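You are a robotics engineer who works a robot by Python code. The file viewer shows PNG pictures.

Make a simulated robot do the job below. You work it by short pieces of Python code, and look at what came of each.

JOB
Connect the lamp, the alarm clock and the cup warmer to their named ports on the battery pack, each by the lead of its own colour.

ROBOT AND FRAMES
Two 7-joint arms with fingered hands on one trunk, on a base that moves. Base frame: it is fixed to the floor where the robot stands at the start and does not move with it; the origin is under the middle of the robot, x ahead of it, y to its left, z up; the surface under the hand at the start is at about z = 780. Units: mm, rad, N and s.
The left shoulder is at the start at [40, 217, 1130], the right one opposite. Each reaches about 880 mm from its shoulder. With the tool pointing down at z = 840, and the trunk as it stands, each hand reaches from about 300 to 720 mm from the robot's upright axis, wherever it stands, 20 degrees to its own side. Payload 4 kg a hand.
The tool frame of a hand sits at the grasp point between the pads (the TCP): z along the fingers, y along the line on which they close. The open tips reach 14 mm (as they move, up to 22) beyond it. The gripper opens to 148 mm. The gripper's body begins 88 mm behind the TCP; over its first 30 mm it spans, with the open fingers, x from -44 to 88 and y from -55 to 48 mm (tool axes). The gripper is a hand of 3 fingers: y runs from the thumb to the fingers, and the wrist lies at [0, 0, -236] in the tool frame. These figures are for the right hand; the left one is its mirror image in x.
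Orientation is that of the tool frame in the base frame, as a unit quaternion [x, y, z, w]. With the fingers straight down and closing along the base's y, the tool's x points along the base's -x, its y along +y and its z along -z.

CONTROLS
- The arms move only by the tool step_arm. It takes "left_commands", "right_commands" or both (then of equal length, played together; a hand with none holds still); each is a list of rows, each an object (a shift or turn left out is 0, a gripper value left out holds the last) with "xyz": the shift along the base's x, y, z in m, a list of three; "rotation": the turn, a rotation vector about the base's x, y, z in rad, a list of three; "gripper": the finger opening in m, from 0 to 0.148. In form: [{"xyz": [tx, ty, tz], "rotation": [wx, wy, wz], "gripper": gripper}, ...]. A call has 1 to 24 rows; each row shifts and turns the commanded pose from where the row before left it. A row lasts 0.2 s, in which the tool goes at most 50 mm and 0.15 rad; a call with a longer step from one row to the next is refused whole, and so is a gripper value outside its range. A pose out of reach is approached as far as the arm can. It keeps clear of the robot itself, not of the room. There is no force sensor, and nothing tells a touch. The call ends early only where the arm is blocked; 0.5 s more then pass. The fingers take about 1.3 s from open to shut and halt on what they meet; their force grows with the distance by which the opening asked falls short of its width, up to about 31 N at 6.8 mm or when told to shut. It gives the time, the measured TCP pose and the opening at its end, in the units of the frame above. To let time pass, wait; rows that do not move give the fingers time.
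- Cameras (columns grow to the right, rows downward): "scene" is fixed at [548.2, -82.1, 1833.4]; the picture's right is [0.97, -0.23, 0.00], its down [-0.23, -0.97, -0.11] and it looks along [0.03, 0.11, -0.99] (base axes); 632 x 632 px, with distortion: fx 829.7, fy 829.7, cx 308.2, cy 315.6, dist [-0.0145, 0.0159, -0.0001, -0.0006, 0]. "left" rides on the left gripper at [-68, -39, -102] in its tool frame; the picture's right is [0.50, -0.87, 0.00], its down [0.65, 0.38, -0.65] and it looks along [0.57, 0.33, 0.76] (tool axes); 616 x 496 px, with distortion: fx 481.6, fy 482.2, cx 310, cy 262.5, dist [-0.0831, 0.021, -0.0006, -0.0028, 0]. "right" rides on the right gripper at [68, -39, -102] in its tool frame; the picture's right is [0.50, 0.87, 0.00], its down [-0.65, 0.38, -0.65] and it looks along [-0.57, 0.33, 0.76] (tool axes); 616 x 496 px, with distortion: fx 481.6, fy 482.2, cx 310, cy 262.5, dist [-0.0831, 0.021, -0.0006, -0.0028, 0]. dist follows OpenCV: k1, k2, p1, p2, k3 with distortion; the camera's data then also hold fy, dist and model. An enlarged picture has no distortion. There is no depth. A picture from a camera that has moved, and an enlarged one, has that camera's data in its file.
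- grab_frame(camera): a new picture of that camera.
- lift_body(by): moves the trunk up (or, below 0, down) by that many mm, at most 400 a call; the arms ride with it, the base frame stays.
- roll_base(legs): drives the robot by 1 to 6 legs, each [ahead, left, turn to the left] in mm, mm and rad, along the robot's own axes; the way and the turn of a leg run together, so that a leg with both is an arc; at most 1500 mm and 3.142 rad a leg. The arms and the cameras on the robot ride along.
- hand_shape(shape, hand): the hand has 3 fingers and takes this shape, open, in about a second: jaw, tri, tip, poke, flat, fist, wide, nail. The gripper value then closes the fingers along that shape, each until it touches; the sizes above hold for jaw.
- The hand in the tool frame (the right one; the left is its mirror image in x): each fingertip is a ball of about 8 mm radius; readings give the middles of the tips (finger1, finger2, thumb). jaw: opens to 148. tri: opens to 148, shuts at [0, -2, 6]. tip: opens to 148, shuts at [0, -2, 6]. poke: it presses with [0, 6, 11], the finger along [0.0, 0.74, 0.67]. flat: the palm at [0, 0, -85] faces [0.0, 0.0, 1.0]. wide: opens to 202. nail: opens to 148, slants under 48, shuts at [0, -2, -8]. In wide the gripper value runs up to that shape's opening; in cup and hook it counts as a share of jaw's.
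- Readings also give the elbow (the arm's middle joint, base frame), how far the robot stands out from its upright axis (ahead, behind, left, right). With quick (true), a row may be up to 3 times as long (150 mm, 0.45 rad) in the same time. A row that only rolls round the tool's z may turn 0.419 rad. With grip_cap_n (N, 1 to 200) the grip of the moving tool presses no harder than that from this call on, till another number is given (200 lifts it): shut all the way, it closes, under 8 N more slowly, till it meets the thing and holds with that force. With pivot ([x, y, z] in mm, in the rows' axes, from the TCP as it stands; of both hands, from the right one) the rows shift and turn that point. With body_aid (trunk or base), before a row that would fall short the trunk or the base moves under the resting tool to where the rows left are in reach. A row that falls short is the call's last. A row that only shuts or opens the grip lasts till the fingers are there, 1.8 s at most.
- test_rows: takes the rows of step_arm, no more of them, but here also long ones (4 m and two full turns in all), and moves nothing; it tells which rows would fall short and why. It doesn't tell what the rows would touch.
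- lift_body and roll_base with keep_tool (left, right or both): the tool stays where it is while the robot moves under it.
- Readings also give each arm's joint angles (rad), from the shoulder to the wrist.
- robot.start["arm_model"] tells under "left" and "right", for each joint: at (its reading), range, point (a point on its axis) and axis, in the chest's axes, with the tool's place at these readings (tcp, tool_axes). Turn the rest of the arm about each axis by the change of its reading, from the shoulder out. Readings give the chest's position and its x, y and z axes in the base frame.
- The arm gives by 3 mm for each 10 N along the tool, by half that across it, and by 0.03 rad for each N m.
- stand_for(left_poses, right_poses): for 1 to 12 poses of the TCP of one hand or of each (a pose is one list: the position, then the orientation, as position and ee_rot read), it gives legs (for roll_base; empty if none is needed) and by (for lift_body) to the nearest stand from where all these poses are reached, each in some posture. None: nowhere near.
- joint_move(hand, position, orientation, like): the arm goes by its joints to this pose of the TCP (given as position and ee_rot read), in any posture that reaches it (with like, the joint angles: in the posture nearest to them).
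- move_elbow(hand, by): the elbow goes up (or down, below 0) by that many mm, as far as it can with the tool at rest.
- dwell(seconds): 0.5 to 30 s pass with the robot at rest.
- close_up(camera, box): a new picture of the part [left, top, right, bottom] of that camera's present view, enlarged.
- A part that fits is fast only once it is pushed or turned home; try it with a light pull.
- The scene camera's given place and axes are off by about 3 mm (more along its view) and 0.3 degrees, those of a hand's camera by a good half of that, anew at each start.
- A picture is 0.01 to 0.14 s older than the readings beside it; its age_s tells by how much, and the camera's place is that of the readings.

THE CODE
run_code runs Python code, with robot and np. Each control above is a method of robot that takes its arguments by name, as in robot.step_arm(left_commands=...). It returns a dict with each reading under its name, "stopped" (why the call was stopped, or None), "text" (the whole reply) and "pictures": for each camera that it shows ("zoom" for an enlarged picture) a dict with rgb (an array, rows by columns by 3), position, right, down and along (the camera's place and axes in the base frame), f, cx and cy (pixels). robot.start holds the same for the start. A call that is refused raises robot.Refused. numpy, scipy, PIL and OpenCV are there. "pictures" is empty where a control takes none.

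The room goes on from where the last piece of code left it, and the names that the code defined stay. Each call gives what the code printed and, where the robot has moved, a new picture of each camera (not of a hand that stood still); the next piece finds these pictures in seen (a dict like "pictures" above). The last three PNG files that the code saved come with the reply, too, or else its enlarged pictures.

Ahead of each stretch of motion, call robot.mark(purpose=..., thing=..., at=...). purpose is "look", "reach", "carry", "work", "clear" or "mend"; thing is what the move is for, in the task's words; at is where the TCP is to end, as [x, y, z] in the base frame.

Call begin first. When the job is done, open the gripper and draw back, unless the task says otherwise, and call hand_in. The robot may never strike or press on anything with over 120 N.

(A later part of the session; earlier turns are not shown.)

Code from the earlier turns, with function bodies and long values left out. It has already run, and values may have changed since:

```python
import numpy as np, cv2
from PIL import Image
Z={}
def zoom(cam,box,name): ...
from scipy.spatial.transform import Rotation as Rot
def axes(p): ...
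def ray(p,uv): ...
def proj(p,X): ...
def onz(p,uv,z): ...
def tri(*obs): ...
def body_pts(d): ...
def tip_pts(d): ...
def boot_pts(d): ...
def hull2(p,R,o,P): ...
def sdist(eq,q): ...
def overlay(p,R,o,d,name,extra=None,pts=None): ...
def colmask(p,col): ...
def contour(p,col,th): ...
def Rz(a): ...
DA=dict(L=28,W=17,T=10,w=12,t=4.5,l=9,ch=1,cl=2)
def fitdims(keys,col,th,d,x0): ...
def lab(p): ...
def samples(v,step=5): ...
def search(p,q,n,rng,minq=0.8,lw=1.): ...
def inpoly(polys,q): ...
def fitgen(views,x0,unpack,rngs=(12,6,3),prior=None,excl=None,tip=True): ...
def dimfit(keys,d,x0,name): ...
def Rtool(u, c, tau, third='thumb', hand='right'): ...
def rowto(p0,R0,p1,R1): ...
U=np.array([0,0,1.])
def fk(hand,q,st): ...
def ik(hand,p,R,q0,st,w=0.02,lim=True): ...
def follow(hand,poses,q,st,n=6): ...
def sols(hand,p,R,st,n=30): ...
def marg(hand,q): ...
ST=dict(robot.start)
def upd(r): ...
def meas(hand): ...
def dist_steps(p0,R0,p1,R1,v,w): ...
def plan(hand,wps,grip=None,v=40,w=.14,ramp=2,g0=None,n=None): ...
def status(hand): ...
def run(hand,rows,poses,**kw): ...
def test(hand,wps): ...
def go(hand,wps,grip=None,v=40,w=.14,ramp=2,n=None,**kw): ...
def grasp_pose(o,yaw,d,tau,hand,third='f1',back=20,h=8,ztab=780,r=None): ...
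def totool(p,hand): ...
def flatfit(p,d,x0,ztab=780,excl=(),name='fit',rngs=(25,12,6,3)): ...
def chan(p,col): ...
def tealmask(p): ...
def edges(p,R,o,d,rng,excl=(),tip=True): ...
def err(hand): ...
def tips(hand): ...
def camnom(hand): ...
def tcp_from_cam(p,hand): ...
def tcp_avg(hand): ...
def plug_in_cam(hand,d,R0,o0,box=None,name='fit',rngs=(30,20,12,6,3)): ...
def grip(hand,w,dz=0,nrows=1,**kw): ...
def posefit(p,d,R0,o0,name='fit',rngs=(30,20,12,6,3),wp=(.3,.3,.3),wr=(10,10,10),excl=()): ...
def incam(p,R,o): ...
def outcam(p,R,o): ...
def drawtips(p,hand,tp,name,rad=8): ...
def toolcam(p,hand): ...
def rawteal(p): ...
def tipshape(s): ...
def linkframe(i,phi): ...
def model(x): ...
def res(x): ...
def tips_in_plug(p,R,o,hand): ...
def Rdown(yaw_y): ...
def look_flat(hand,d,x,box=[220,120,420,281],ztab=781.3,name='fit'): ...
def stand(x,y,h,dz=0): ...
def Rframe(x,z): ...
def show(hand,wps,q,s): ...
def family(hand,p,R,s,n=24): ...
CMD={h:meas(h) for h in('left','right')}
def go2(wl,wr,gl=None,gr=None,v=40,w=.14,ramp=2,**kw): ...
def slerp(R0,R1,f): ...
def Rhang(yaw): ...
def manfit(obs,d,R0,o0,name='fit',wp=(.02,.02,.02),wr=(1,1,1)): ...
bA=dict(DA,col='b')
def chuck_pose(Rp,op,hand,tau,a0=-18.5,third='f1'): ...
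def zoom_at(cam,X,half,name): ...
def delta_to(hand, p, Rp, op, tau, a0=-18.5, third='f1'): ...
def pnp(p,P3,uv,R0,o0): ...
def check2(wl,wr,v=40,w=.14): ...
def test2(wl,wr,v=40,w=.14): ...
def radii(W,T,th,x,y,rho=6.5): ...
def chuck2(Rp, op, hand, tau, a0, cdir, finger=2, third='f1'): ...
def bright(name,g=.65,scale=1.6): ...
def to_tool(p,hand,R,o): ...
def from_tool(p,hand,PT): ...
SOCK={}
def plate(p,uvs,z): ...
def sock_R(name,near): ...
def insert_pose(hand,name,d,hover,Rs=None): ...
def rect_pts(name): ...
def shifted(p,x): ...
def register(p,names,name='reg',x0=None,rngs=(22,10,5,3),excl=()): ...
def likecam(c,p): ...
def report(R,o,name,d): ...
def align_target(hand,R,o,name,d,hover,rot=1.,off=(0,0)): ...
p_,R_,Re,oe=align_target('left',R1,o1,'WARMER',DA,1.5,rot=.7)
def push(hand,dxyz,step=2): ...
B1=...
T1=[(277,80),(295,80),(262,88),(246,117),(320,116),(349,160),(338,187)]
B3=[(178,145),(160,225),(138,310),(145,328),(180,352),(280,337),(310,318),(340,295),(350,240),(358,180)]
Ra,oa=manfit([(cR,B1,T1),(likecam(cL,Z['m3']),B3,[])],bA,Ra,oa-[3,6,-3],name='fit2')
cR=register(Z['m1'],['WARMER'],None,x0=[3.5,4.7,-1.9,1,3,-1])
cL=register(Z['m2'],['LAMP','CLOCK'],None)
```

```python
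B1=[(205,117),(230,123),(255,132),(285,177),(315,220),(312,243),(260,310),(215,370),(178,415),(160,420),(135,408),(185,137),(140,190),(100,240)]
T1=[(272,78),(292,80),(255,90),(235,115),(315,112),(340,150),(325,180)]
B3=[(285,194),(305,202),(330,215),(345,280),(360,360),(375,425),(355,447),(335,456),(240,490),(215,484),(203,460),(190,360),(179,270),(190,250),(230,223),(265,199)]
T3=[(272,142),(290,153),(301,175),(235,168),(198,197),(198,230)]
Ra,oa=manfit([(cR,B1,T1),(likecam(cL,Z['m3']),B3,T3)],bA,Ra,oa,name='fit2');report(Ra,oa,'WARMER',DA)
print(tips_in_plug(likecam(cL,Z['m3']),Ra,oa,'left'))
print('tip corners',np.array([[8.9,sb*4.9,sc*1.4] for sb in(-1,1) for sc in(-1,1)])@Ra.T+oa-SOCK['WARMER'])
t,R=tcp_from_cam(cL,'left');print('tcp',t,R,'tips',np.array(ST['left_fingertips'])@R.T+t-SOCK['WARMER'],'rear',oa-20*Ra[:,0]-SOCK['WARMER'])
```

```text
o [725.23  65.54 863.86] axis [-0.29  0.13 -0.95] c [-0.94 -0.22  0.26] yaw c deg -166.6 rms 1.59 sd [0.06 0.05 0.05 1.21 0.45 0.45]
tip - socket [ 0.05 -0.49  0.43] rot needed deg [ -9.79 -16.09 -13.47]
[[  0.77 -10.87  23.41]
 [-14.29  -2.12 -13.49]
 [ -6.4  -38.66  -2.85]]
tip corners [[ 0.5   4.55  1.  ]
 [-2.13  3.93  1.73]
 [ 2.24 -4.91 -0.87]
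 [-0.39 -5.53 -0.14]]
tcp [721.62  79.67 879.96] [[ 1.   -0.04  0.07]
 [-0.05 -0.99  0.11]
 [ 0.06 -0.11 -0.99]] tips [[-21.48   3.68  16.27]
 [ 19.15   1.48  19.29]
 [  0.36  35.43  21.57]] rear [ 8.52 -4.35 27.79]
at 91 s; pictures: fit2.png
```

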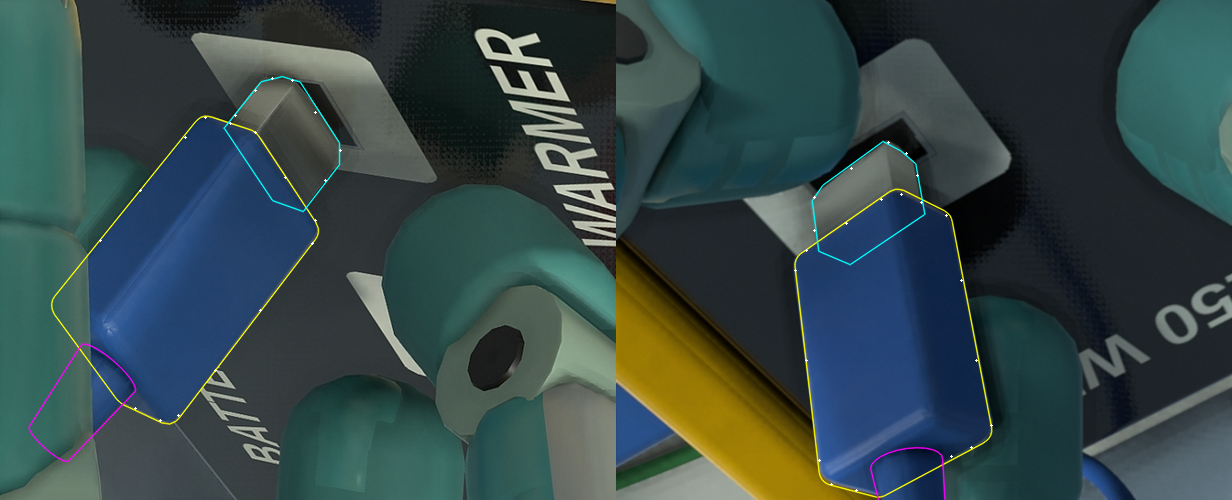

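```python
Rnew=Rframe(Rz(np.radians(-17))@R[:,0],[.06,0,-1]);pnew=SOCK['WARMER']+[3,-2,29]-6*Rnew[:,2]
p_=CMD['left'][0]+pnew-t;R_=Rnew@R.T@CMD['left'][1]
if test('left',[(p_,R_)]):
    rows,poses=plan('left',[(p_,R_)],ramp=1,n=7);rows[2]['gripper']=.026;rows[4]['gripper']=.022
    r=run('left',rows,poses)
    z=zoom_at('right',SOCK['WARMER']+[0,10,18],60,'m1');cR=register(Z['m1'],['WARMER'],None,x0=[2.2,3.6,-1.2,0,1,-1])
    zoom('left',[200,0,600,322],'m2');cL=register(Z['m2'],['LAMP','CLOCK'],None)
    zoom('left',[200,130,420,307],'m3')
```

```text
every row is in reach
left pos [724.2  63.7 890.2] err [-0.29 -1.01 -0.7 ] rot err [ 0.76  0.27 -4.36] mrad w 22.3 tips [[-17.2, 9.1, 6.0], [15.4, 10.2, 5.9], [-0.2, -19.1, 5.8]] 
  q [1.693, 0.339, -1.96, 0.782, 2.353, -1.611, -1.038] elbow [435.4, 139.3, 1166.5] t 92.5
reg [ 1.69  2.59 -0.66  0.37  1.46 -1.81] n 19 med 1.0028245433036185
m2 (500, 616, 3) {'position': array([668.9, 123.4, 988.4]), 'right': array([0.76, 0.65, 0.05]), 'down': array([ 0.45, -0.58,  0.68]), 'along': array([ 0.47, -0.5 , -0.73]), 'f': 707.0, 'cx': 164.9, 'cy': 407.9, 'age_s': 0.036}
reg [-0.33  0.54 -0.6   0.05  0.84  0.81] n 49 med 0.22708891189789138
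m3 (500, 616, 3) {'position': array([668.9, 123.4, 988.4]), 'right': array([0.76, 0.65, 0.05]), 'down': array([ 0.45, -0.58,  0.68]), 'along': array([ 0.47, -0.5 , -0.73]), 'f': 1334.8, 'cx': 306.9, 'cy': 373.6, 'age_s': 0.036}
at 93 s; pictures: scene, left, m1.png, m2.png, m3.png
```

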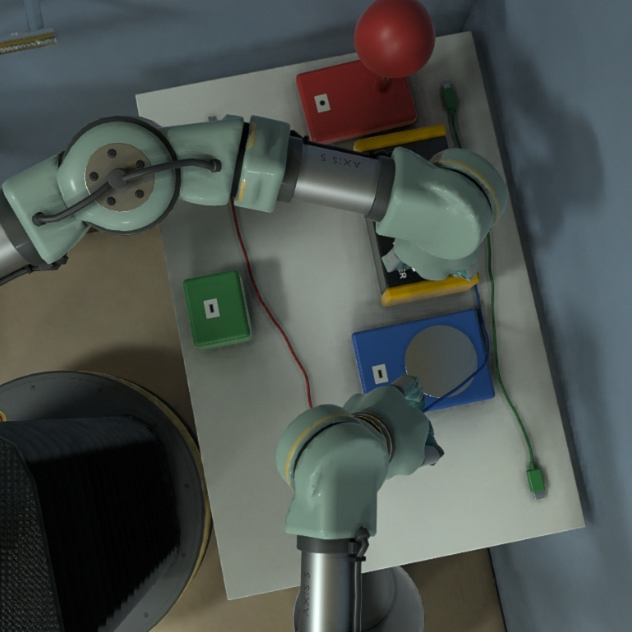

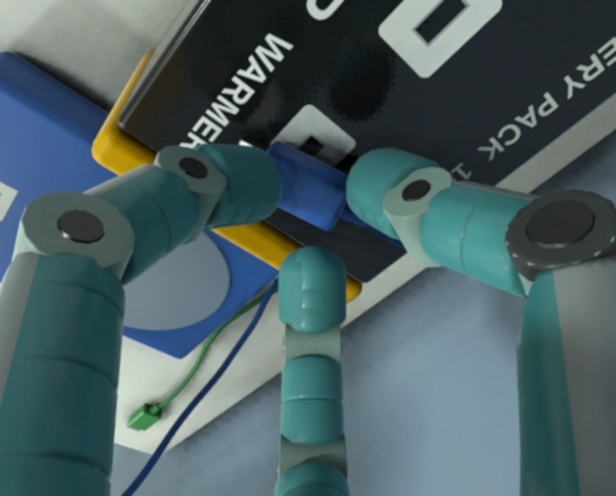

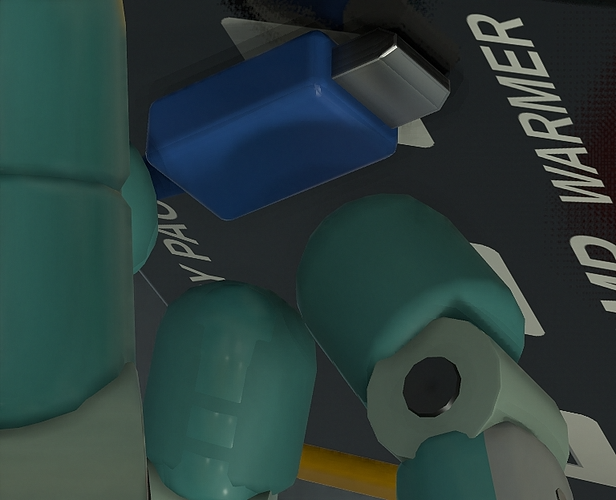

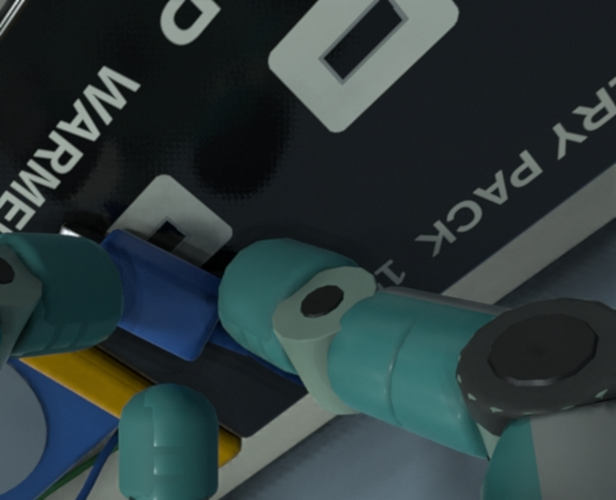

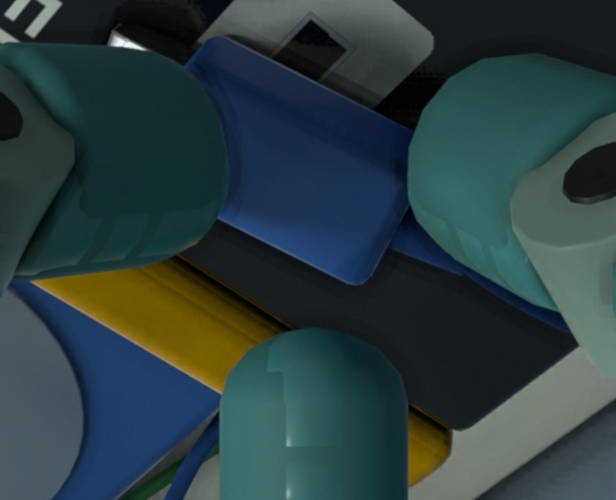

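```python
def Rlean(az,taud,hand,third='f1'):
    c=np.array([np.cos(np.radians(az)),np.sin(np.radians(az)),0]);return Rtool(-U,c,np.radians(taud),third,hand)
RL=Rlean(180,63,'left')
wl=[(CMD['left'][0]+[-10,0,40],CMD['left'][1]),([600,90,950],slerp(CMD['left'][1],RL,.7)),([505,30,930],RL)]
wr0=[([655,-125,1000],Rlean(205,58,'right'))]
wr=[([670,-40,1220],Rlean(212,46,'right')),([665,-35,1290],Rlean(212,44,'right')),([580,-70,1275],Rlean(212,55,'right'))]
show('left',wl,ST['left_joint angles'],ST);show('right',wr0+wr,ST['right_joint angles'],ST);check2(wl,wr0)
if test2(wl,wr0):
    robot.mark(purpose='mend',thing="blue lead's large plug",at=[600.,-50.,880.])
    r=go2(wl,wr0,gl=50)
    if r and test('right',wr):
        r=go('right',wr,v=28)
        r=upd(robot.dwell(seconds=5))
```

```text
[714.49  64.71 930.9 ] q [ 1.76  0.35 -1.96  0.82  2.4  -1.68 -0.99] e 0.0 elbow [ 433.73  149.89 1186.33] marg 0.46
   [600  90 950] q [ 1.97  0.81 -2.02  1.87  1.87 -1.39 -0.58] e 0.0 elbow [ 339.9   295.74 1224.46] marg 0.55
   [505  30 930] q [ 1.98  0.79 -2.06  2.35  1.57 -1.46 -0.03] e 0.0 elbow [ 344.23  289.47 1228.89] marg 0.16
   [ 655 -125 1000] q [ 1.7   0.23 -1.54  1.55 -2.34  1.53  1.54] e 0.0 elbow [ 445.89 -439.33 1178.88] marg 0.52
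   [ 670  -40 1220] q [ 1.99  0.02 -1.37  1.15 -2.17  1.55  1.25] e 0.0 elbow [ 418.05 -360.55 1286.58] marg 0.42
   [ 665  -35 1290] q [ 2.11 -0.05 -1.34  0.96 -2.11  1.59  1.12] e 0.0 elbow [ 395.84 -337.58 1323.07] marg 0.36
   [ 580  -70 1275] q [ 2.18  0.07 -1.36  1.23 -2.03  1.83  1.18] e 0.0 elbow [ 383.45 -379.69 1346.97] marg 0.47
rows 9 tcp dist [194. 192. 191. 192. 201. 217. 213. 216. 222. 227.] 
min arm gap 190.86524863987265 max left elbow y 301.21375406822915 ik err [0. 0.] margins [0.16 0.42]
['every row is in reach']
left pos [507.4  29.4 930.6] err [ 2.4 -0.6  0.6] rot err [-5.65  0.4   2.36] mrad w 49.4 tips [[-28.7, 16.0, 6.0], [28.3, 16.3, 5.9], [0.4, -33.4, 5.5]] 
  q [2.03, 0.78, -2.112, 2.368, 1.553, -1.424, -0.012] elbow [341.5, 283.5, 1240.2] t 95.8
right pos [ 655.7 -125.7 1000.4] err [ 0.7 -0.7  0.4] rot err [-0.9  -4.38 -4.54] mrad w 9.9 tips [[8.7, 4.8, 5.7], [-11.5, 5.9, 5.6], [0.3, -11.9, 5.0]] 
  q [1.705, 0.234, -1.536, 1.567, -2.347, 1.541, 1.552] elbow [444.8, -442.8, 1181.4] t 95.8
every row is in reach
right pos [ 582.   -69.9 1275. ] err [2.  0.1 0. ] rot err [-0.45 -3.46 -8.08] mrad w 10.0 tips [[8.7, 4.8, 5.7], [-11.5, 5.9, 5.6], [0.3, -11.9, 5.0]] 
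  q [2.192, 0.072, -1.367, 1.243, -2.023, 1.824, 1.197] elbow [378.9, -386.9, 1350.7] t 99.6
at 105 s; pictures: scene, right, left
```

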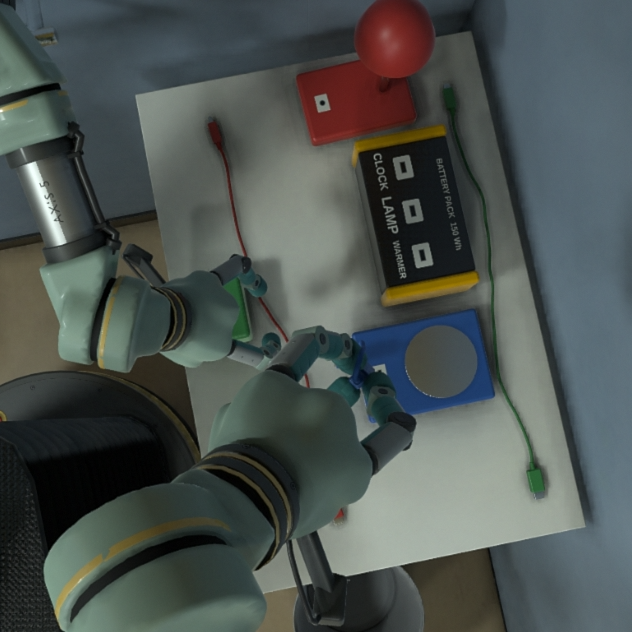

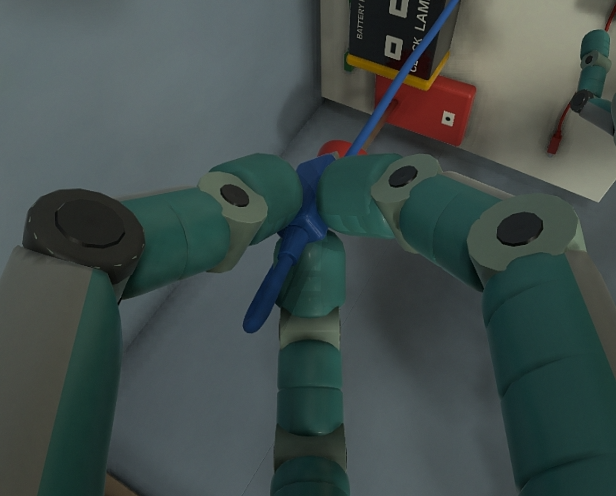

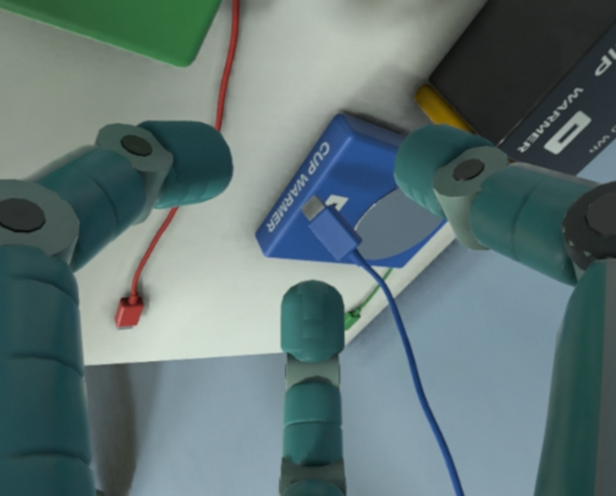

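```python
zoom('left',[285,185,390,270],'h1')
```

```text
h1 (500, 616, 3) {'position': array([ 424. ,   96.5, 1001.4]), 'right': array([0.77, 0.51, 0.39]), 'down': array([ 0.04, -0.65,  0.76]), 'along': array([ 0.64, -0.57, -0.52]), 'f': 2812.6, 'cx': 145.9, 'cy': 455.3, 'age_s': 0.036}
at 105 s; pictures: h1.png
```

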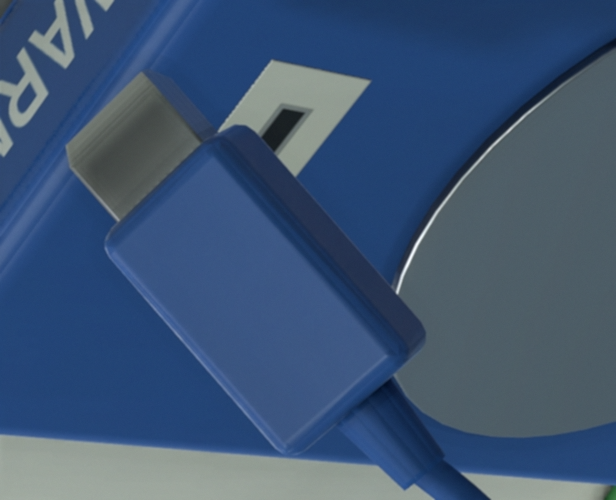

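```python
B=[(235,125),(215,138),(160,190),(110,235),(107,255),(150,305),(220,385),(280,451),(300,453),(330,428),(400,370),(424,342),(420,322),(395,290),(330,217),(270,147)]
T=[(145,71),(162,77),(190,106),(215,133),(105,107),(66,146),(70,168),(95,195),(115,217)]
Rp,op=manfit([(Z['h1'],B,T)],bA,Rhang(np.radians(170)),[590,-40,860])
for taud in(63,70):
    pg,Rg=chuck_pose(Rp,op,'left',np.radians(taud),-20);print(pg,Rg[:,2]);show('left',[(pg,Rg)],ST['left_joint angles'],ST)
```

```text
o [594.9  -36.85 842.5 ] axis [-0.58  0.19 -0.79] c [-0.78  0.16  0.61] yaw c deg 168.5 rms 1.33 sd [0.41 0.3  0.55 7.17 1.94 2.56]
[606.73 -40.99 864.84] [-0.16  0.09 -0.98]
   [606.73 -40.99 864.84] q [ 1.71  0.25 -2.    1.15  2.46 -1.75 -0.98] e 0.0 elbow [ 442.07  114.03 1169.17] marg 0.4
[607.42 -41.15 864.66] [-0.28  0.12 -0.95]
   [607.42 -41.15 864.66] q [ 1.67  0.16 -2.02  0.93  2.63 -1.94 -1.01] e 0.0 elbow [ 447.74   81.52 1154.98] marg 0.23
at 105 s; pictures: fit.png
```

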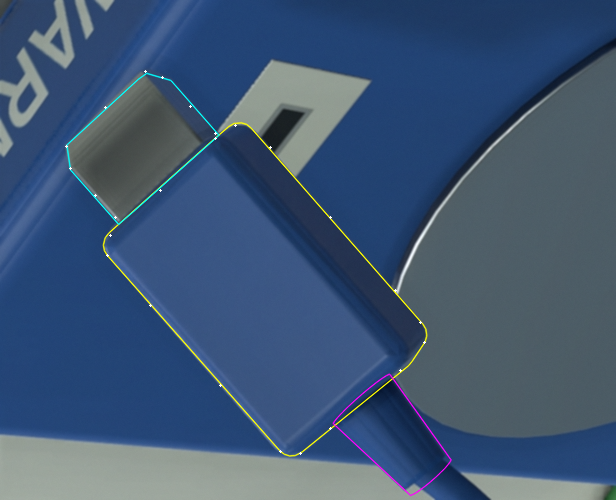

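```python
rot=Rz(np.radians(70));hang0=np.array([630,-48,0.]);hang1=np.array([520,-150,0.])
pr=hang1+rot@(CMD['right'][0]-hang0);Rr=rot@CMD['right'][1]
Rp2=rot@Rp;op2=hang1+rot@(op-hang0)
pg,Rg=chuck_pose(Rp2*[1,-1,-1],op2,'left',np.radians(78),-20,'thumb');print(pr,pg,Rg[:,2])
pre=pg-70*Rg[:,2]+[15,20,0]
show('right',[(pr,Rr)],ST['right_joint angles'],ST);show('left',[(pre,Rg),(pg,Rg)],ST['left_joint angles'],ST)
Rins=Rframe([0,-1,0],[.1,0,-1]);print('thumb dir',-Rins[:,1]);show('left',[(pre,Rg),(pg,Rg),([720,67,900],Rins)],ST['left_joint angles'],ST)
Rins=Rframe([0,1,0],[.1,0,-1]);print('thumb dir',-Rins[:,1]);show('left',[(pre,Rg),(pg,Rg),([720,67,900],Rins)],ST['left_joint angles'],ST)
```

```text
[ 523.57 -204.51 1275.  ] [ 508.13 -165.17  861.62] [-0.45 -0.61 -0.65]
   [ 523.57 -204.51 1275.  ] q [ 2.07  0.39 -1.3   1.13 -1.58  2.15 -0.4 ] e 0.0 elbow [ 387.75 -494.62 1305.96] marg 0.72
   [ 554.78 -102.3   907.01] q [ 1.38  0.45 -1.42  1.09  2.86 -1.9  -0.91] e 0.0 elbow [ 419.4   181.67 1070.76] marg 0.0
   [ 508.13 -165.17  861.62] q [ 1.27  0.43 -1.42  1.32  2.65 -1.63 -0.89] e 0.0 elbow [ 414.09  172.8  1033.91] marg 0.22
thumb dir [1.  0.  0.1]
   [ 554.78 -102.3   907.01] q [ 1.38  0.45 -1.42  1.09  2.86 -1.9  -0.91] e 0.0 elbow [ 419.4   181.67 1070.76] marg 0.0
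   [ 508.13 -165.17  861.62] q [ 1.27  0.43 -1.42  1.32  2.65 -1.63 -0.89] e 0.0 elbow [ 414.09  172.8  1033.91] marg 0.22
   [720  67 900] q [ 1.5   0.38 -1.35  0.83  1.97 -1.92 -2.09] e 0.0 elbow [ 432.92  157.23 1112.82] marg 0.78
thumb dir [-1.   0.  -0.1]
   [ 554.78 -102.3   907.01] q [ 1.38  0.45 -1.42  1.09  2.86 -1.9  -0.91] e 0.0 elbow [ 419.4   181.67 1070.76] marg 0.0
   [ 508.13 -165.17  861.62] q [ 1.27  0.43 -1.42  1.32  2.65 -1.63 -0.89] e 0.0 elbow [ 414.09  172.8  1033.91] marg 0.22
   [720  67 900] q [ 1.72  0.36 -2.    0.83  2.35 -1.55  0.88] e 0.0 elbow [ 432.79  151.33 1172.5 ] marg 0.51
at 105 s; pictures: none, as the robot has not moved
```

```python
rot=Rz(np.radians(85));hang1=np.array([525,-160,0.])
pr=hang1+rot@(CMD['right'][0]-hang0);Rr=rot@CMD['right'][1]
Rp2=rot@Rp*[1,-1,-1];op2=hang1+rot@(op-hang0)
pg,Rg=chuck_pose(Rp2,op2,'left',np.radians(78),-20,'thumb');pre=pg-70*Rg[:,2]+[8,25,0];print(pr,pg,pre)
show('right',[(pr,Rr)],ST['right_joint angles'],ST);show('left',[(pre,Rg),(pg,Rg)],ST['left_joint angles'],ST)
if test('right',[(pr,Rr)]):
    r=go('right',[(pr,Rr)],v=15,w=.11,ramp=3)
    if test('left',[(pre,Rg),(pg,Rg)]):
        r=go('left',[(pre,Rg)],v=25,w=.12)
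        r=upd(robot.dwell(seconds=2))
        z=zoom_at('left',op2-12*Rp2[:,0],90,'h2');overlay(z,Rp2,op2,bA,'fit')
```

```text
[ 542.56 -211.73 1275.  ] [ 517.46 -177.73  861.62] [ 544.94 -103.13  907.01]
   [ 542.56 -211.73 1275.  ] q [ 2.13  0.24 -1.52  0.75 -1.62  2.47 -1.08] e 0.0 elbow [ 390.63 -442.42 1324.99] marg 0.39
   [ 544.94 -103.13  907.01] q [ 1.5   0.62 -1.69  1.41  2.79 -1.36 -0.97] e 0.0 elbow [ 396.28  237.46 1105.63] marg 0.07
   [ 517.46 -177.73  861.62] q [ 1.43  0.51 -1.72  1.49  2.62 -1.12 -0.95] e 0.0 elbow [ 412.44  201.07 1078.99] marg 0.24
every row is in reach
right pos [ 543.6 -213.9 1274.8] err [ 1.04 -2.17 -0.2 ] rot err [-0.68  7.64 -2.9 ] mrad w 10.2 tips [[8.7, 4.8, 5.7], [-11.5, 5.9, 5.6], [0.3, -11.9, 5.0]] 
  q [2.138, 0.257, -1.522, 0.791, -1.585, 2.443, -1.033] elbow [389.0, -452.0, 1325.0] t 109.9
every row is in reach
left pos [ 544.5 -103.1  907.8] err [-0.44  0.03  0.79] rot err [-2.35 -1.52  2.34] mrad w 49.4 tips [[-28.7, 16.0, 6.0], [28.3, 16.3, 5.9], [0.4, -33.4, 5.5]] 
  q [1.463, 0.646, -1.613, 1.45, 2.735, -1.372, -0.916] elbow [390.9, 241.9, 1099.1] t 113.6
at 116 s; pictures: scene, right, left, h2.png, fit.png
```

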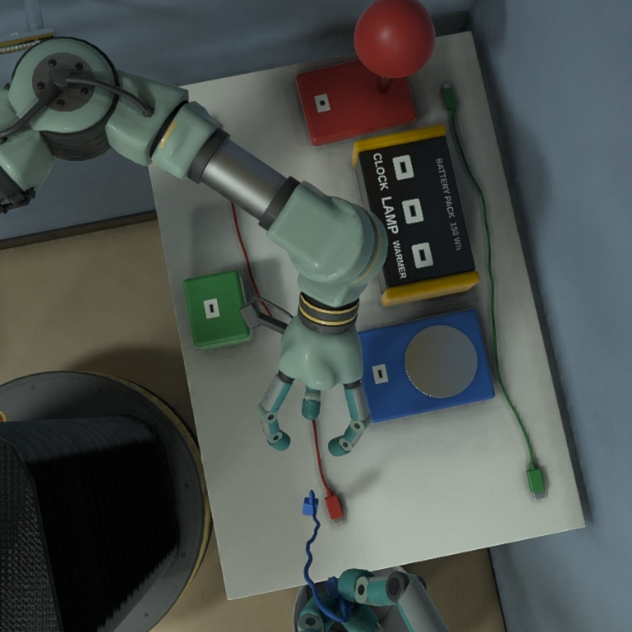

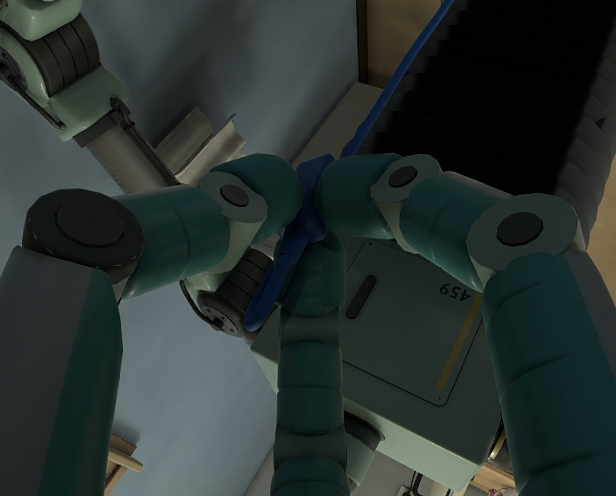

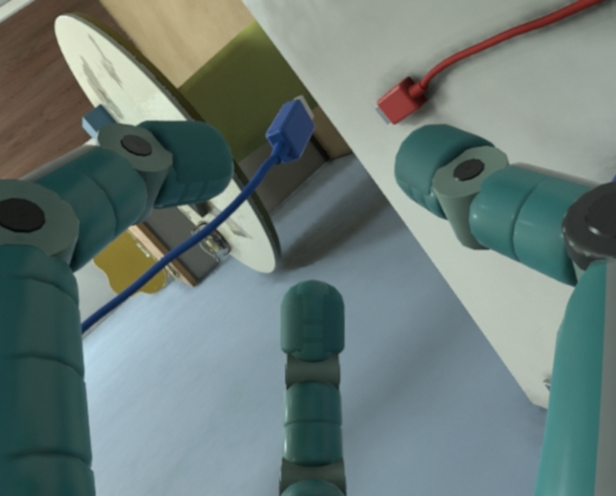

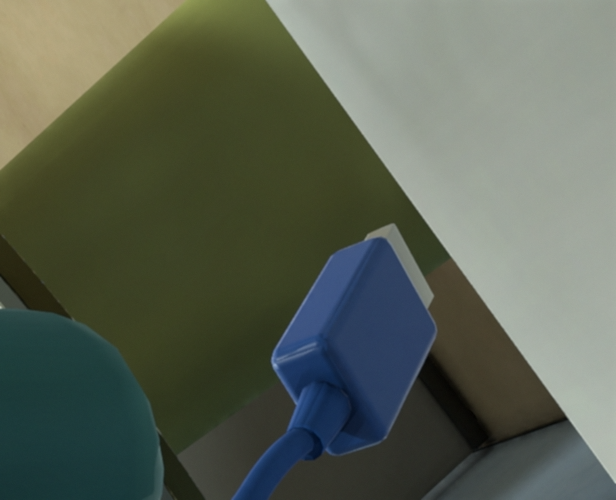

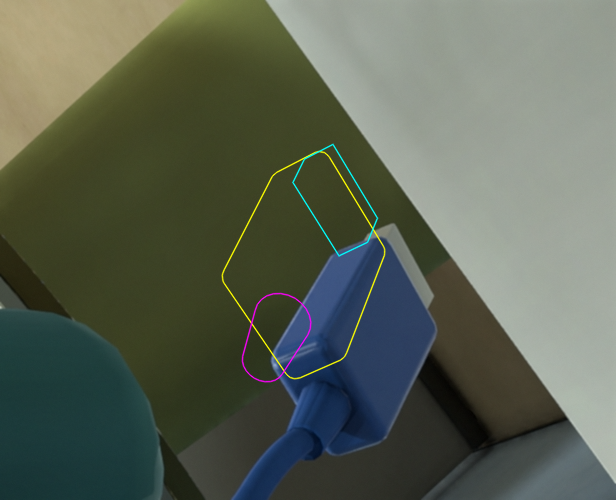

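```python
B=[(380,237),(360,243),(335,254),(305,303),(275,353),(274,368),(290,395),(330,454),(360,448),(383,439),(410,385),(436,335),(428,312),(405,275),(388,244)]
T=[(370,232),(391,223),(402,238),(420,270),(433,298)]
zs=zoom_at('scene',op2-12*Rp2[:,0],40,'hs')
Rp,op=manfit([(Z['h2'],B,T)],bA,Rp2,op2+[8,0,0])
x,im=fitgen([Z['hs']],np.zeros(3),lambda x,i:(Rp,op+[x[0],x[1],0],bA),rngs=(30,15,8,4),tip=False);Image.fromarray(im).save('fit2.png')
# cable: intersect left-camera rays with the vertical plane of the plug's lean
pl=robot.grab_frame(camera='left')['pictures']['left'];nrm=np.cross(Rp[:,0],U);nrm/=np.linalg.norm(nrm)
CAB=[]
for uv in((272,160),(245,194),(205,231),(160,266),(120,299),(84,328)):
    o_,d_=ray(pl,uv);P=o_+d_*((op-o_)@nrm)/(d_@nrm);CAB.append(P)
CAB=np.array(CAB);print(CAB,proj(seen['scene'],CAB))
for taud in(75,80,85,90):
    pg,Rg=chuck_pose(Rp,op,'left',np.radians(taud),-20,'thumb');print(taud,Rg[:,2],((CAB-pg)@Rg).round(0).tolist())
```

```text
o [ 523.9  -201.29  839.27] axis [-0.2  -0.48 -0.86] c [ 0.26  0.82 -0.51] yaw c deg 72.3 rms 0.95 sd [1.1  0.41 0.49 1.64 0.87 0.84]
fit [-1.25  3.42  0.  ] med res 1.0095042949502613 n 66
[[ 530.32 -185.66  871.34]
 [ 533.03 -179.07  892.6 ]
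 [ 533.35 -178.27  915.46]
 [ 532.05 -181.43  937.57]
 [ 531.34 -183.17  957.23]
 [ 530.51 -185.2   974.38]] [[313.51 502.72]
 [314.65 498.42]
 [314.94 499.84]
 [314.59 505.33]
 [314.45 509.32]
 [314.23 513.49]]
75 [-0.26 -0.67 -0.69] [[-0.0, 7.0, -9.0], [-0.0, 17.0, -29.0], [-1.0, 33.0, -45.0], [-2.0, 52.0, -58.0], [-3.0, 67.0, -70.0], [-4.0, 81.0, -81.0]]
80 [-0.24 -0.61 -0.75] [[-0.0, 6.0, -9.0], [-0.0, 14.0, -30.0], [-1.0, 29.0, -48.0], [-2.0, 46.0, -62.0], [-3.0, 60.0, -76.0], [-4.0, 73.0, -87.0]]
85 [-0.22 -0.55 -0.81] [[-0.0, 4.0, -10.0], [-0.0, 11.0, -31.0], [-1.0, 24.0, -50.0], [-2.0, 40.0, -66.0], [-3.0, 53.0, -81.0], [-4.0, 65.0, -93.0]]
90 [-0.2  -0.48 -0.86] [[-0.0, 3.0, -10.0], [-0.0, 8.0, -32.0], [-1.0, 19.0, -52.0], [-2.0, 33.0, -69.0], [-3.0, 45.0, -85.0], [-4.0, 56.0, -99.0]]
at 116 s; pictures: hs.png, fit.png, fit2.png
```

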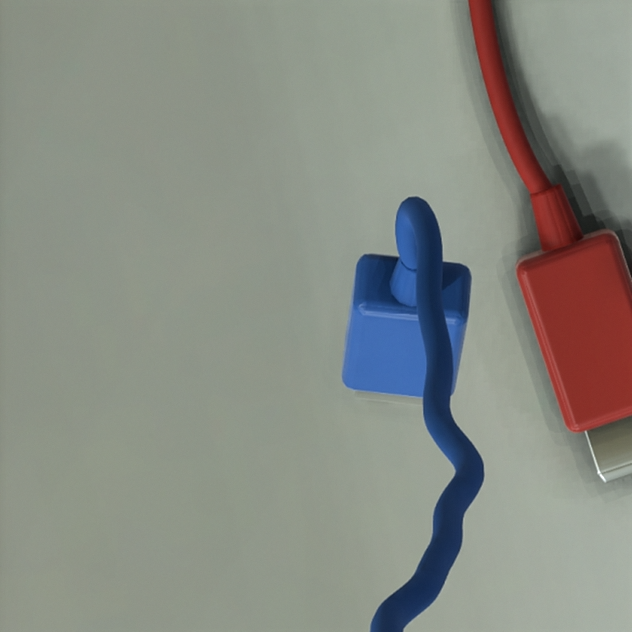

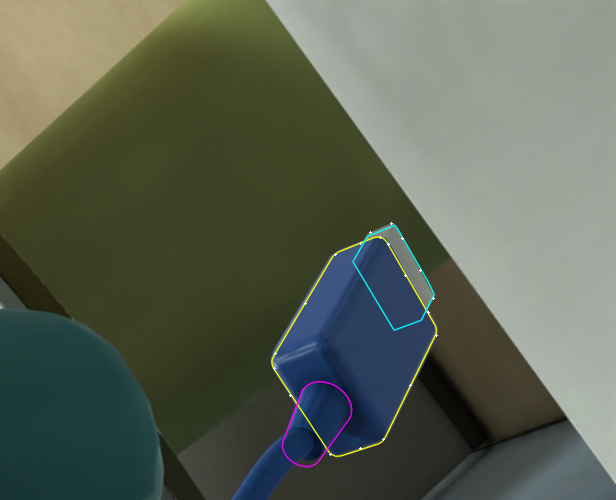

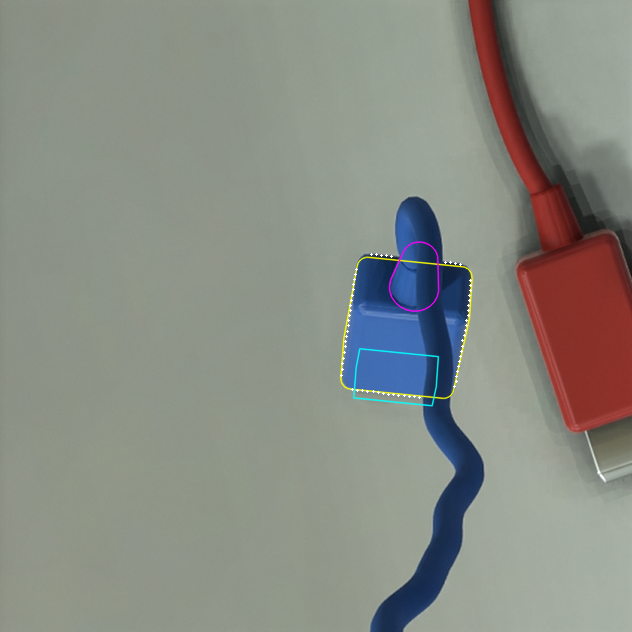

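```python
tauA=np.radians(84)
pg,Rg=delta_to('left',Z['h2'],Rp,op+[-.5,1.5,0],tauA,-19,'thumb')
robot.mark(purpose='reach',thing="blue lead's large plug",at=[float(a) for a in pg])
if test('left',[(pg-15*Rg[:,2],Rg),(pg,Rg)]):
    r=go('left',[(pg-15*Rg[:,2],Rg)],v=20,grip=40)
    z=zoom_at('left',op-12*Rp[:,0],85,'h2')
    Rp,op=posefit(z,bA,Rp,op,rngs=(35,20,12,6,3),wp=(.1,.1,.1),wr=(20,20,20));print(op,Rp)
    print(tips_in_plug(z,Rp,op,'left'))
```

```text
every row is in reach
left pos [ 530.7 -178.1  871.4] err [-0.52  0.11  0.06] rot err [-2.63  1.56  1.16] mrad w 39.4 tips [[-24.3, 14.0, 5.6], [24.5, 13.7, 6.6], [-0.3, -28.1, 6.6]] 
  q [1.504, 0.463, -1.702, 1.541, 2.409, -1.203, -0.679] elbow [421.5, 182.3, 1110.3] t 117.4
fit [-2.4   1.3   1.87  0.04  2.14 -2.19] med res 0.5036241704697346 n 208
[ 523.63 -198.2   840.41] [[-0.18 -0.95  0.26]
 [-0.5   0.31  0.81]
 [-0.85  0.02 -0.53]]
[[-32.85  22.93 -12.51]
 [-30.62 -25.82 -12.26]
 [-27.6   -0.91  29.36]]
at 117 s; pictures: scene, left, h2.png, fit.png
```

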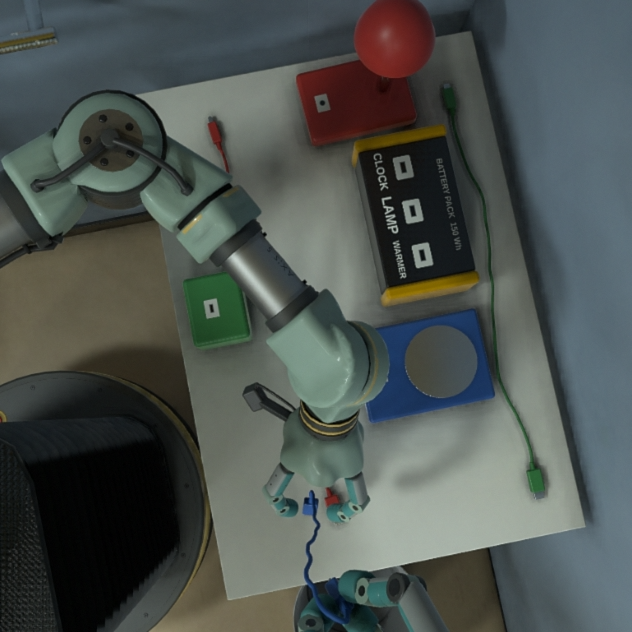

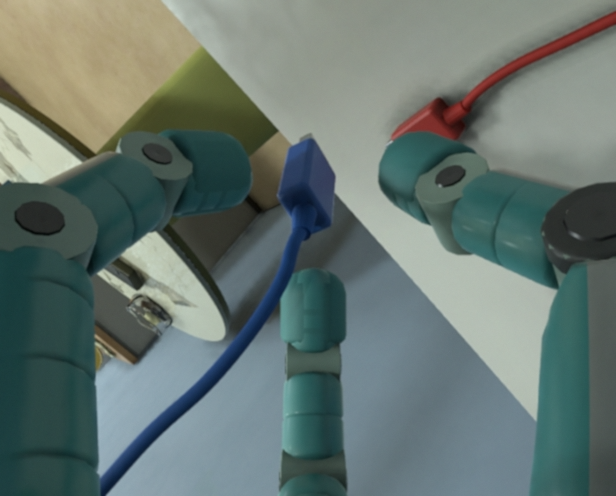

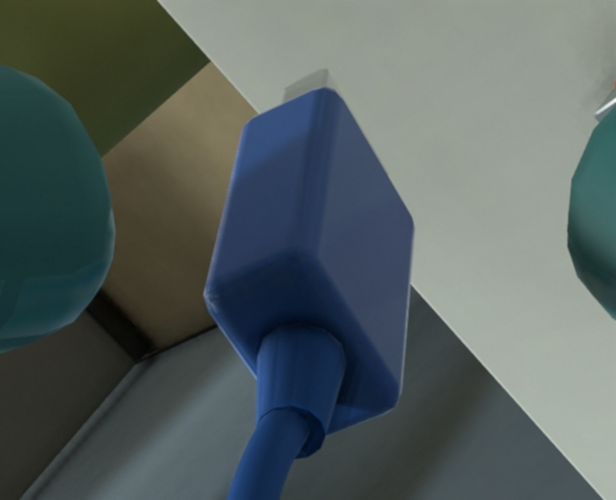

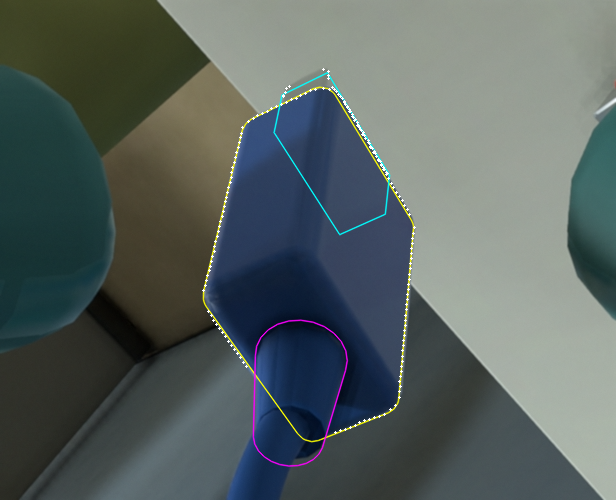

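```python
def chuck_pose(Rp,op,hand,tau,a0=-18.5,third='f1',coff=-2.8):
    u=Rp[:,0];c=Rp[:,2];R=Rtool(u,c,tau,third,hand)
    return op+a0*u+coff*c-6*R[:,2],R
pg,Rg=delta_to('left',Z['h2'],Rp,op,tauA,-19,'thumb')
r=go('left',[(pg,Rg)],v=6,ramp=1,grip=22)
z=zoom_at('left',op-12*Rp[:,0],95,'h2')
Rp,op=posefit(z,bA,Rp,op,rngs=(35,20,12,6,3),wp=(.3,.3,.3),wr=(40,40,40));print(op,Rp)
print(tips_in_plug(z,Rp,op,'left'))
zoom_at('scene',op-12*Rp[:,0],45,'hs');
```

```text
left pos [ 526.3 -186.   864.7] err [-0.38  0.91  0.99] rot err [-2.27  0.86  1.38] mrad w 22.7 tips [[-12.5, 6.9, 4.1], [12.3, 7.5, 4.3], [0.3, -15.8, 3.6]] 
  q [1.48, 0.466, -1.698, 1.573, 2.351, -1.138, -0.67] elbow [419.8, 185.3, 1100.7] t 118.8
fit [-1.77  1.31  0.61  7.33 -3.18  4.02] med res 0.5481068424825111 n 184
[ 522.85 -196.41  841.61] [[-0.21 -0.92  0.33]
 [-0.46  0.39  0.8 ]
 [-0.86  0.01 -0.51]]
[[-20.33  10.68 -10.54]
 [-21.26 -14.08  -9.3 ]
 [-18.22  -0.49  12.92]]
at 120 s; pictures: scene, left, h2.png, fit.png, hs.png
```

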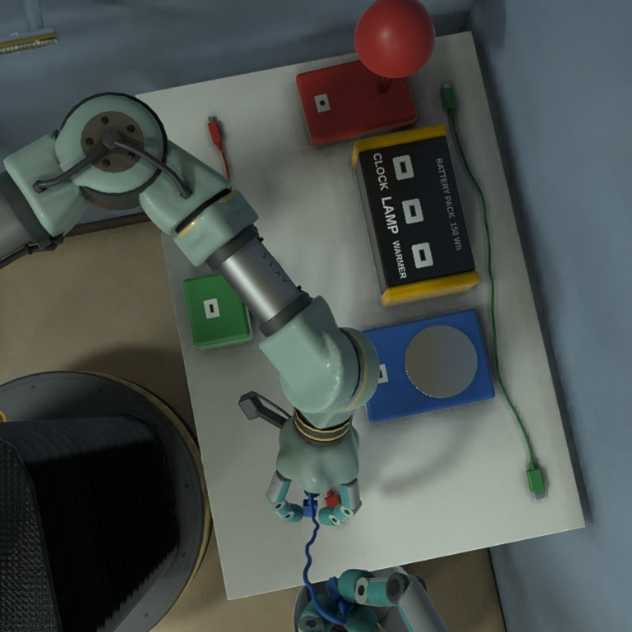

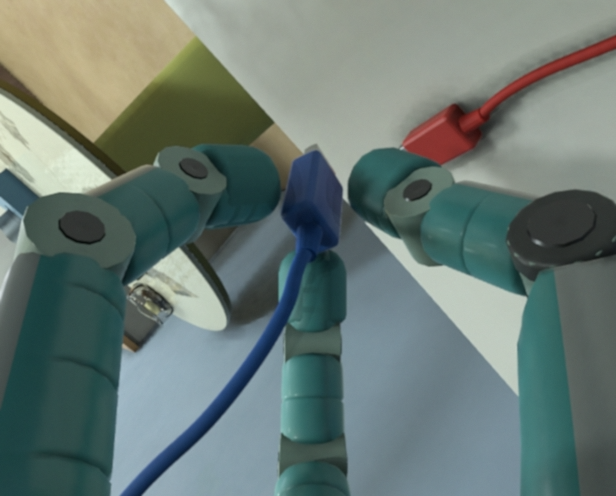

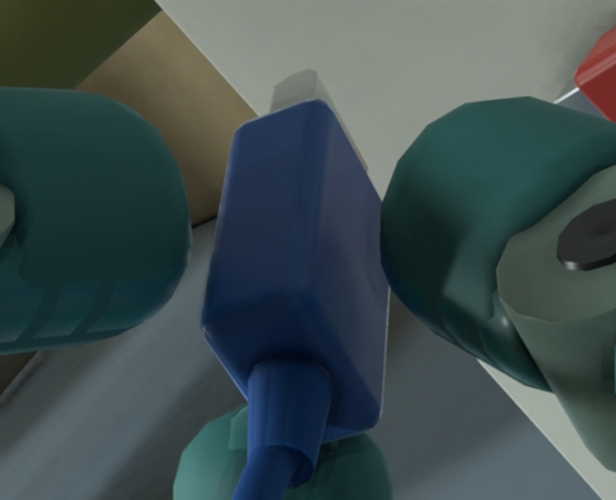

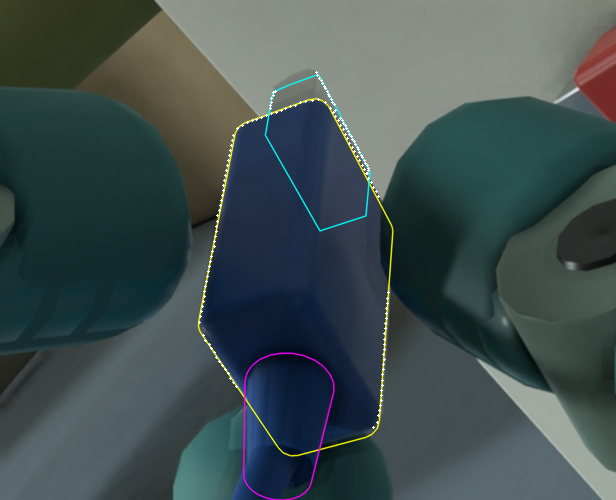

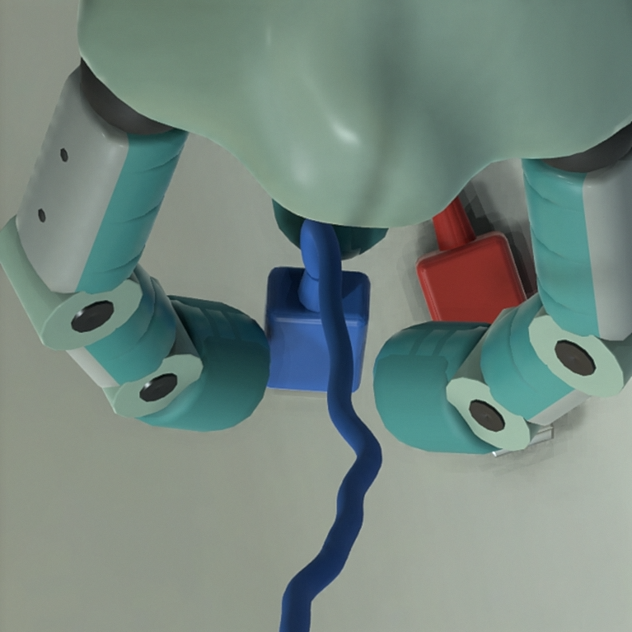

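```python
r=upd(robot.dwell(seconds=1));status('left')
z=zoom_at('left',op-12*Rp[:,0],95,'h2')
Rp,op=posefit(z,bA,Rp,op,rngs=(35,20,12,6,3),wp=(.3,.3,.3),wr=(40,40,40));print(op,Rp)
print(tips_in_plug(z,Rp,op,'left'))
pg,Rg=delta_to('left',Z['h2'],Rp,op,tauA,-19.5,'thumb');print(pg-CMD['left'][0],np.degrees(Rot.from_matrix(Rg@CMD['left'][1].T).as_rotvec()))
```

```text
left pos [ 526.2 -185.9  864.7] err [-0.48  1.01  0.99] rot err [-2.27  0.86  1.38] mrad w 21.9 tips [[-15.3, 8.6, 4.9], [16.1, 8.7, 6.1], [-0.1, -18.9, 5.5]] 
  q [1.48, 0.466, -1.698, 1.573, 2.351, -1.138, -0.67] elbow [419.8, 185.3, 1100.7] t 121.0
fit [ 3.01 -1.51 -2.59 -9.73  2.87 -4.92] med res 0.6768815769528516 n 208
[ 522.75 -200.45  840.31] [[-0.17 -0.96  0.24]
 [-0.5   0.29  0.81]
 [-0.85  0.02 -0.53]]
[[-23.24  14.65  -9.14]
 [-21.86 -16.73 -10.07]
 [-19.56  -1.13  17.79]]
[-1.53 -2.   -0.41] [0.36 0.28 1.28]
at 121 s; pictures: scene, h2.png, fit.png
```

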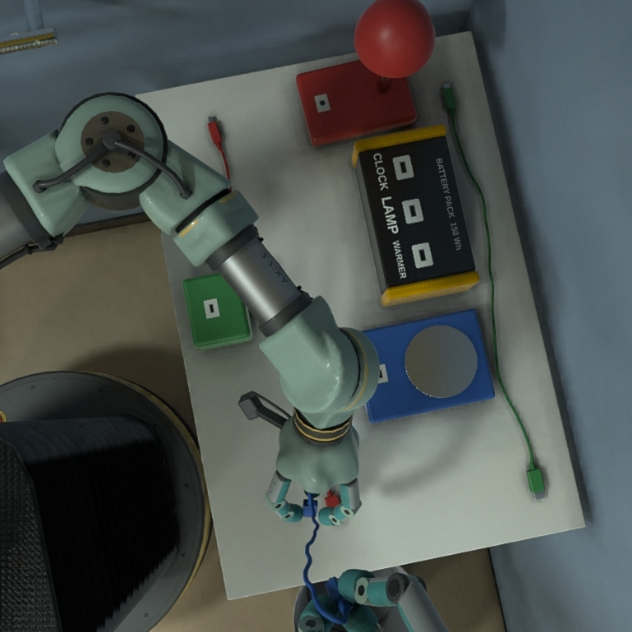

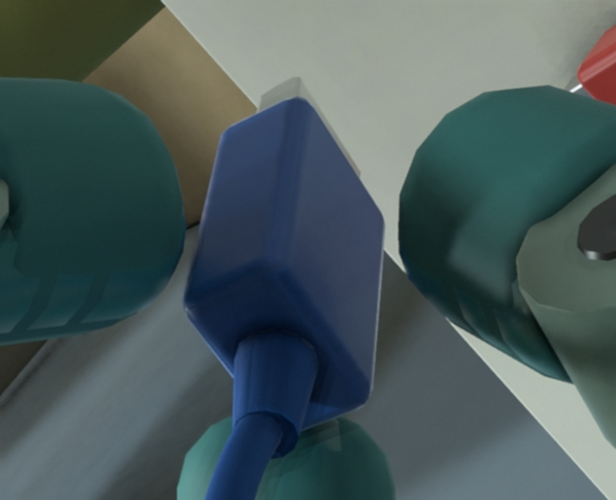

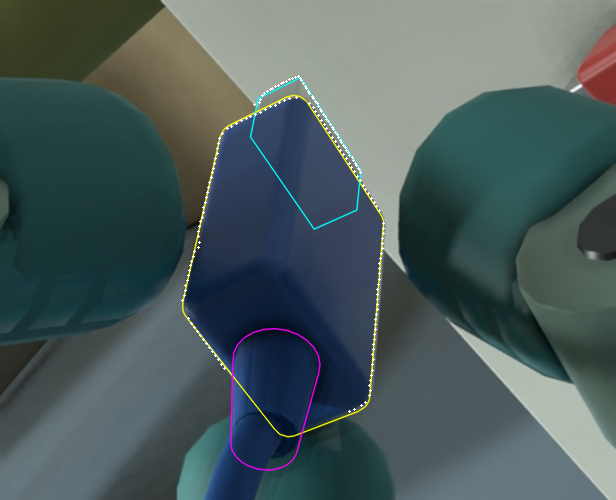

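```python
r=go('left',[(pg+[.2,.4,0],Rg)],v=2,ramp=0)
r=grip('left',0,grip_cap_n=6)
r=upd(robot.dwell(seconds=1));status('left')
z=zoom_at('left',op-12*Rp[:,0],95,'h2')
Rp,op=posefit(z,bA,Rp,op,rngs=(35,20,12,6,3),wp=(.3,.3,.3),wr=(40,40,40));print(op,Rp)
print(tips_in_plug(z,Rp,op,'left'))
zoom_at('scene',op-12*Rp[:,0],45,'hs');
```

```text
left pos [ 524.5 -189.   863.3] err [-0.85 -0.49 -0.  ] rot err [-0.27  2.54  1.71] mrad w 21.9 tips [[-15.3, 8.6, 4.9], [16.1, 8.7, 6.1], [-0.1, -18.9, 5.5]] 
  q [1.487, 0.463, -1.709, 1.585, 2.337, -1.124, -0.637] elbow [423.1, 183.6, 1103.9] t 121.7
left pos [ 524.6 -189.1  863.4] err [-0.75 -0.59  0.1 ] rot err [0.   4.41 1.08] mrad w 12.7 tips [[-9.1, 6.1, 3.7], [9.6, 7.6, 4.8], [0.2, -13.3, 5.5]] 
  q [1.487, 0.463, -1.709, 1.585, 2.337, -1.124, -0.637] elbow [423.1, 183.6, 1103.9] t 122.7
left pos [ 524.6 -189.   863.4] err [-0.75 -0.49  0.1 ] rot err [0.   4.41 1.08] mrad w 11.4 tips [[-10.9, 6.1, 5.0], [10.5, 4.2, 4.8], [0.2, -13.3, 5.5]] 
  q [1.487, 0.463, -1.709, 1.585, 2.337, -1.124, -0.637] elbow [423.1, 183.6, 1103.9] t 123.8
fit [-5.04  5.46  1.7  45.44  5.19  1.73] med res 0.7556100909004776 n 108
[ 518.79 -194.95  843.79] [[-0.21 -0.76  0.62]
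 [-0.53  0.62  0.58]
 [-0.82 -0.21 -0.53]]
[[-15.58   1.7  -12.65]
 [-16.14 -16.67  -1.53]
 [-14.26   0.21   9.62]]
at 124 s; pictures: scene, left, h2.png, fit.png, hs.png
```

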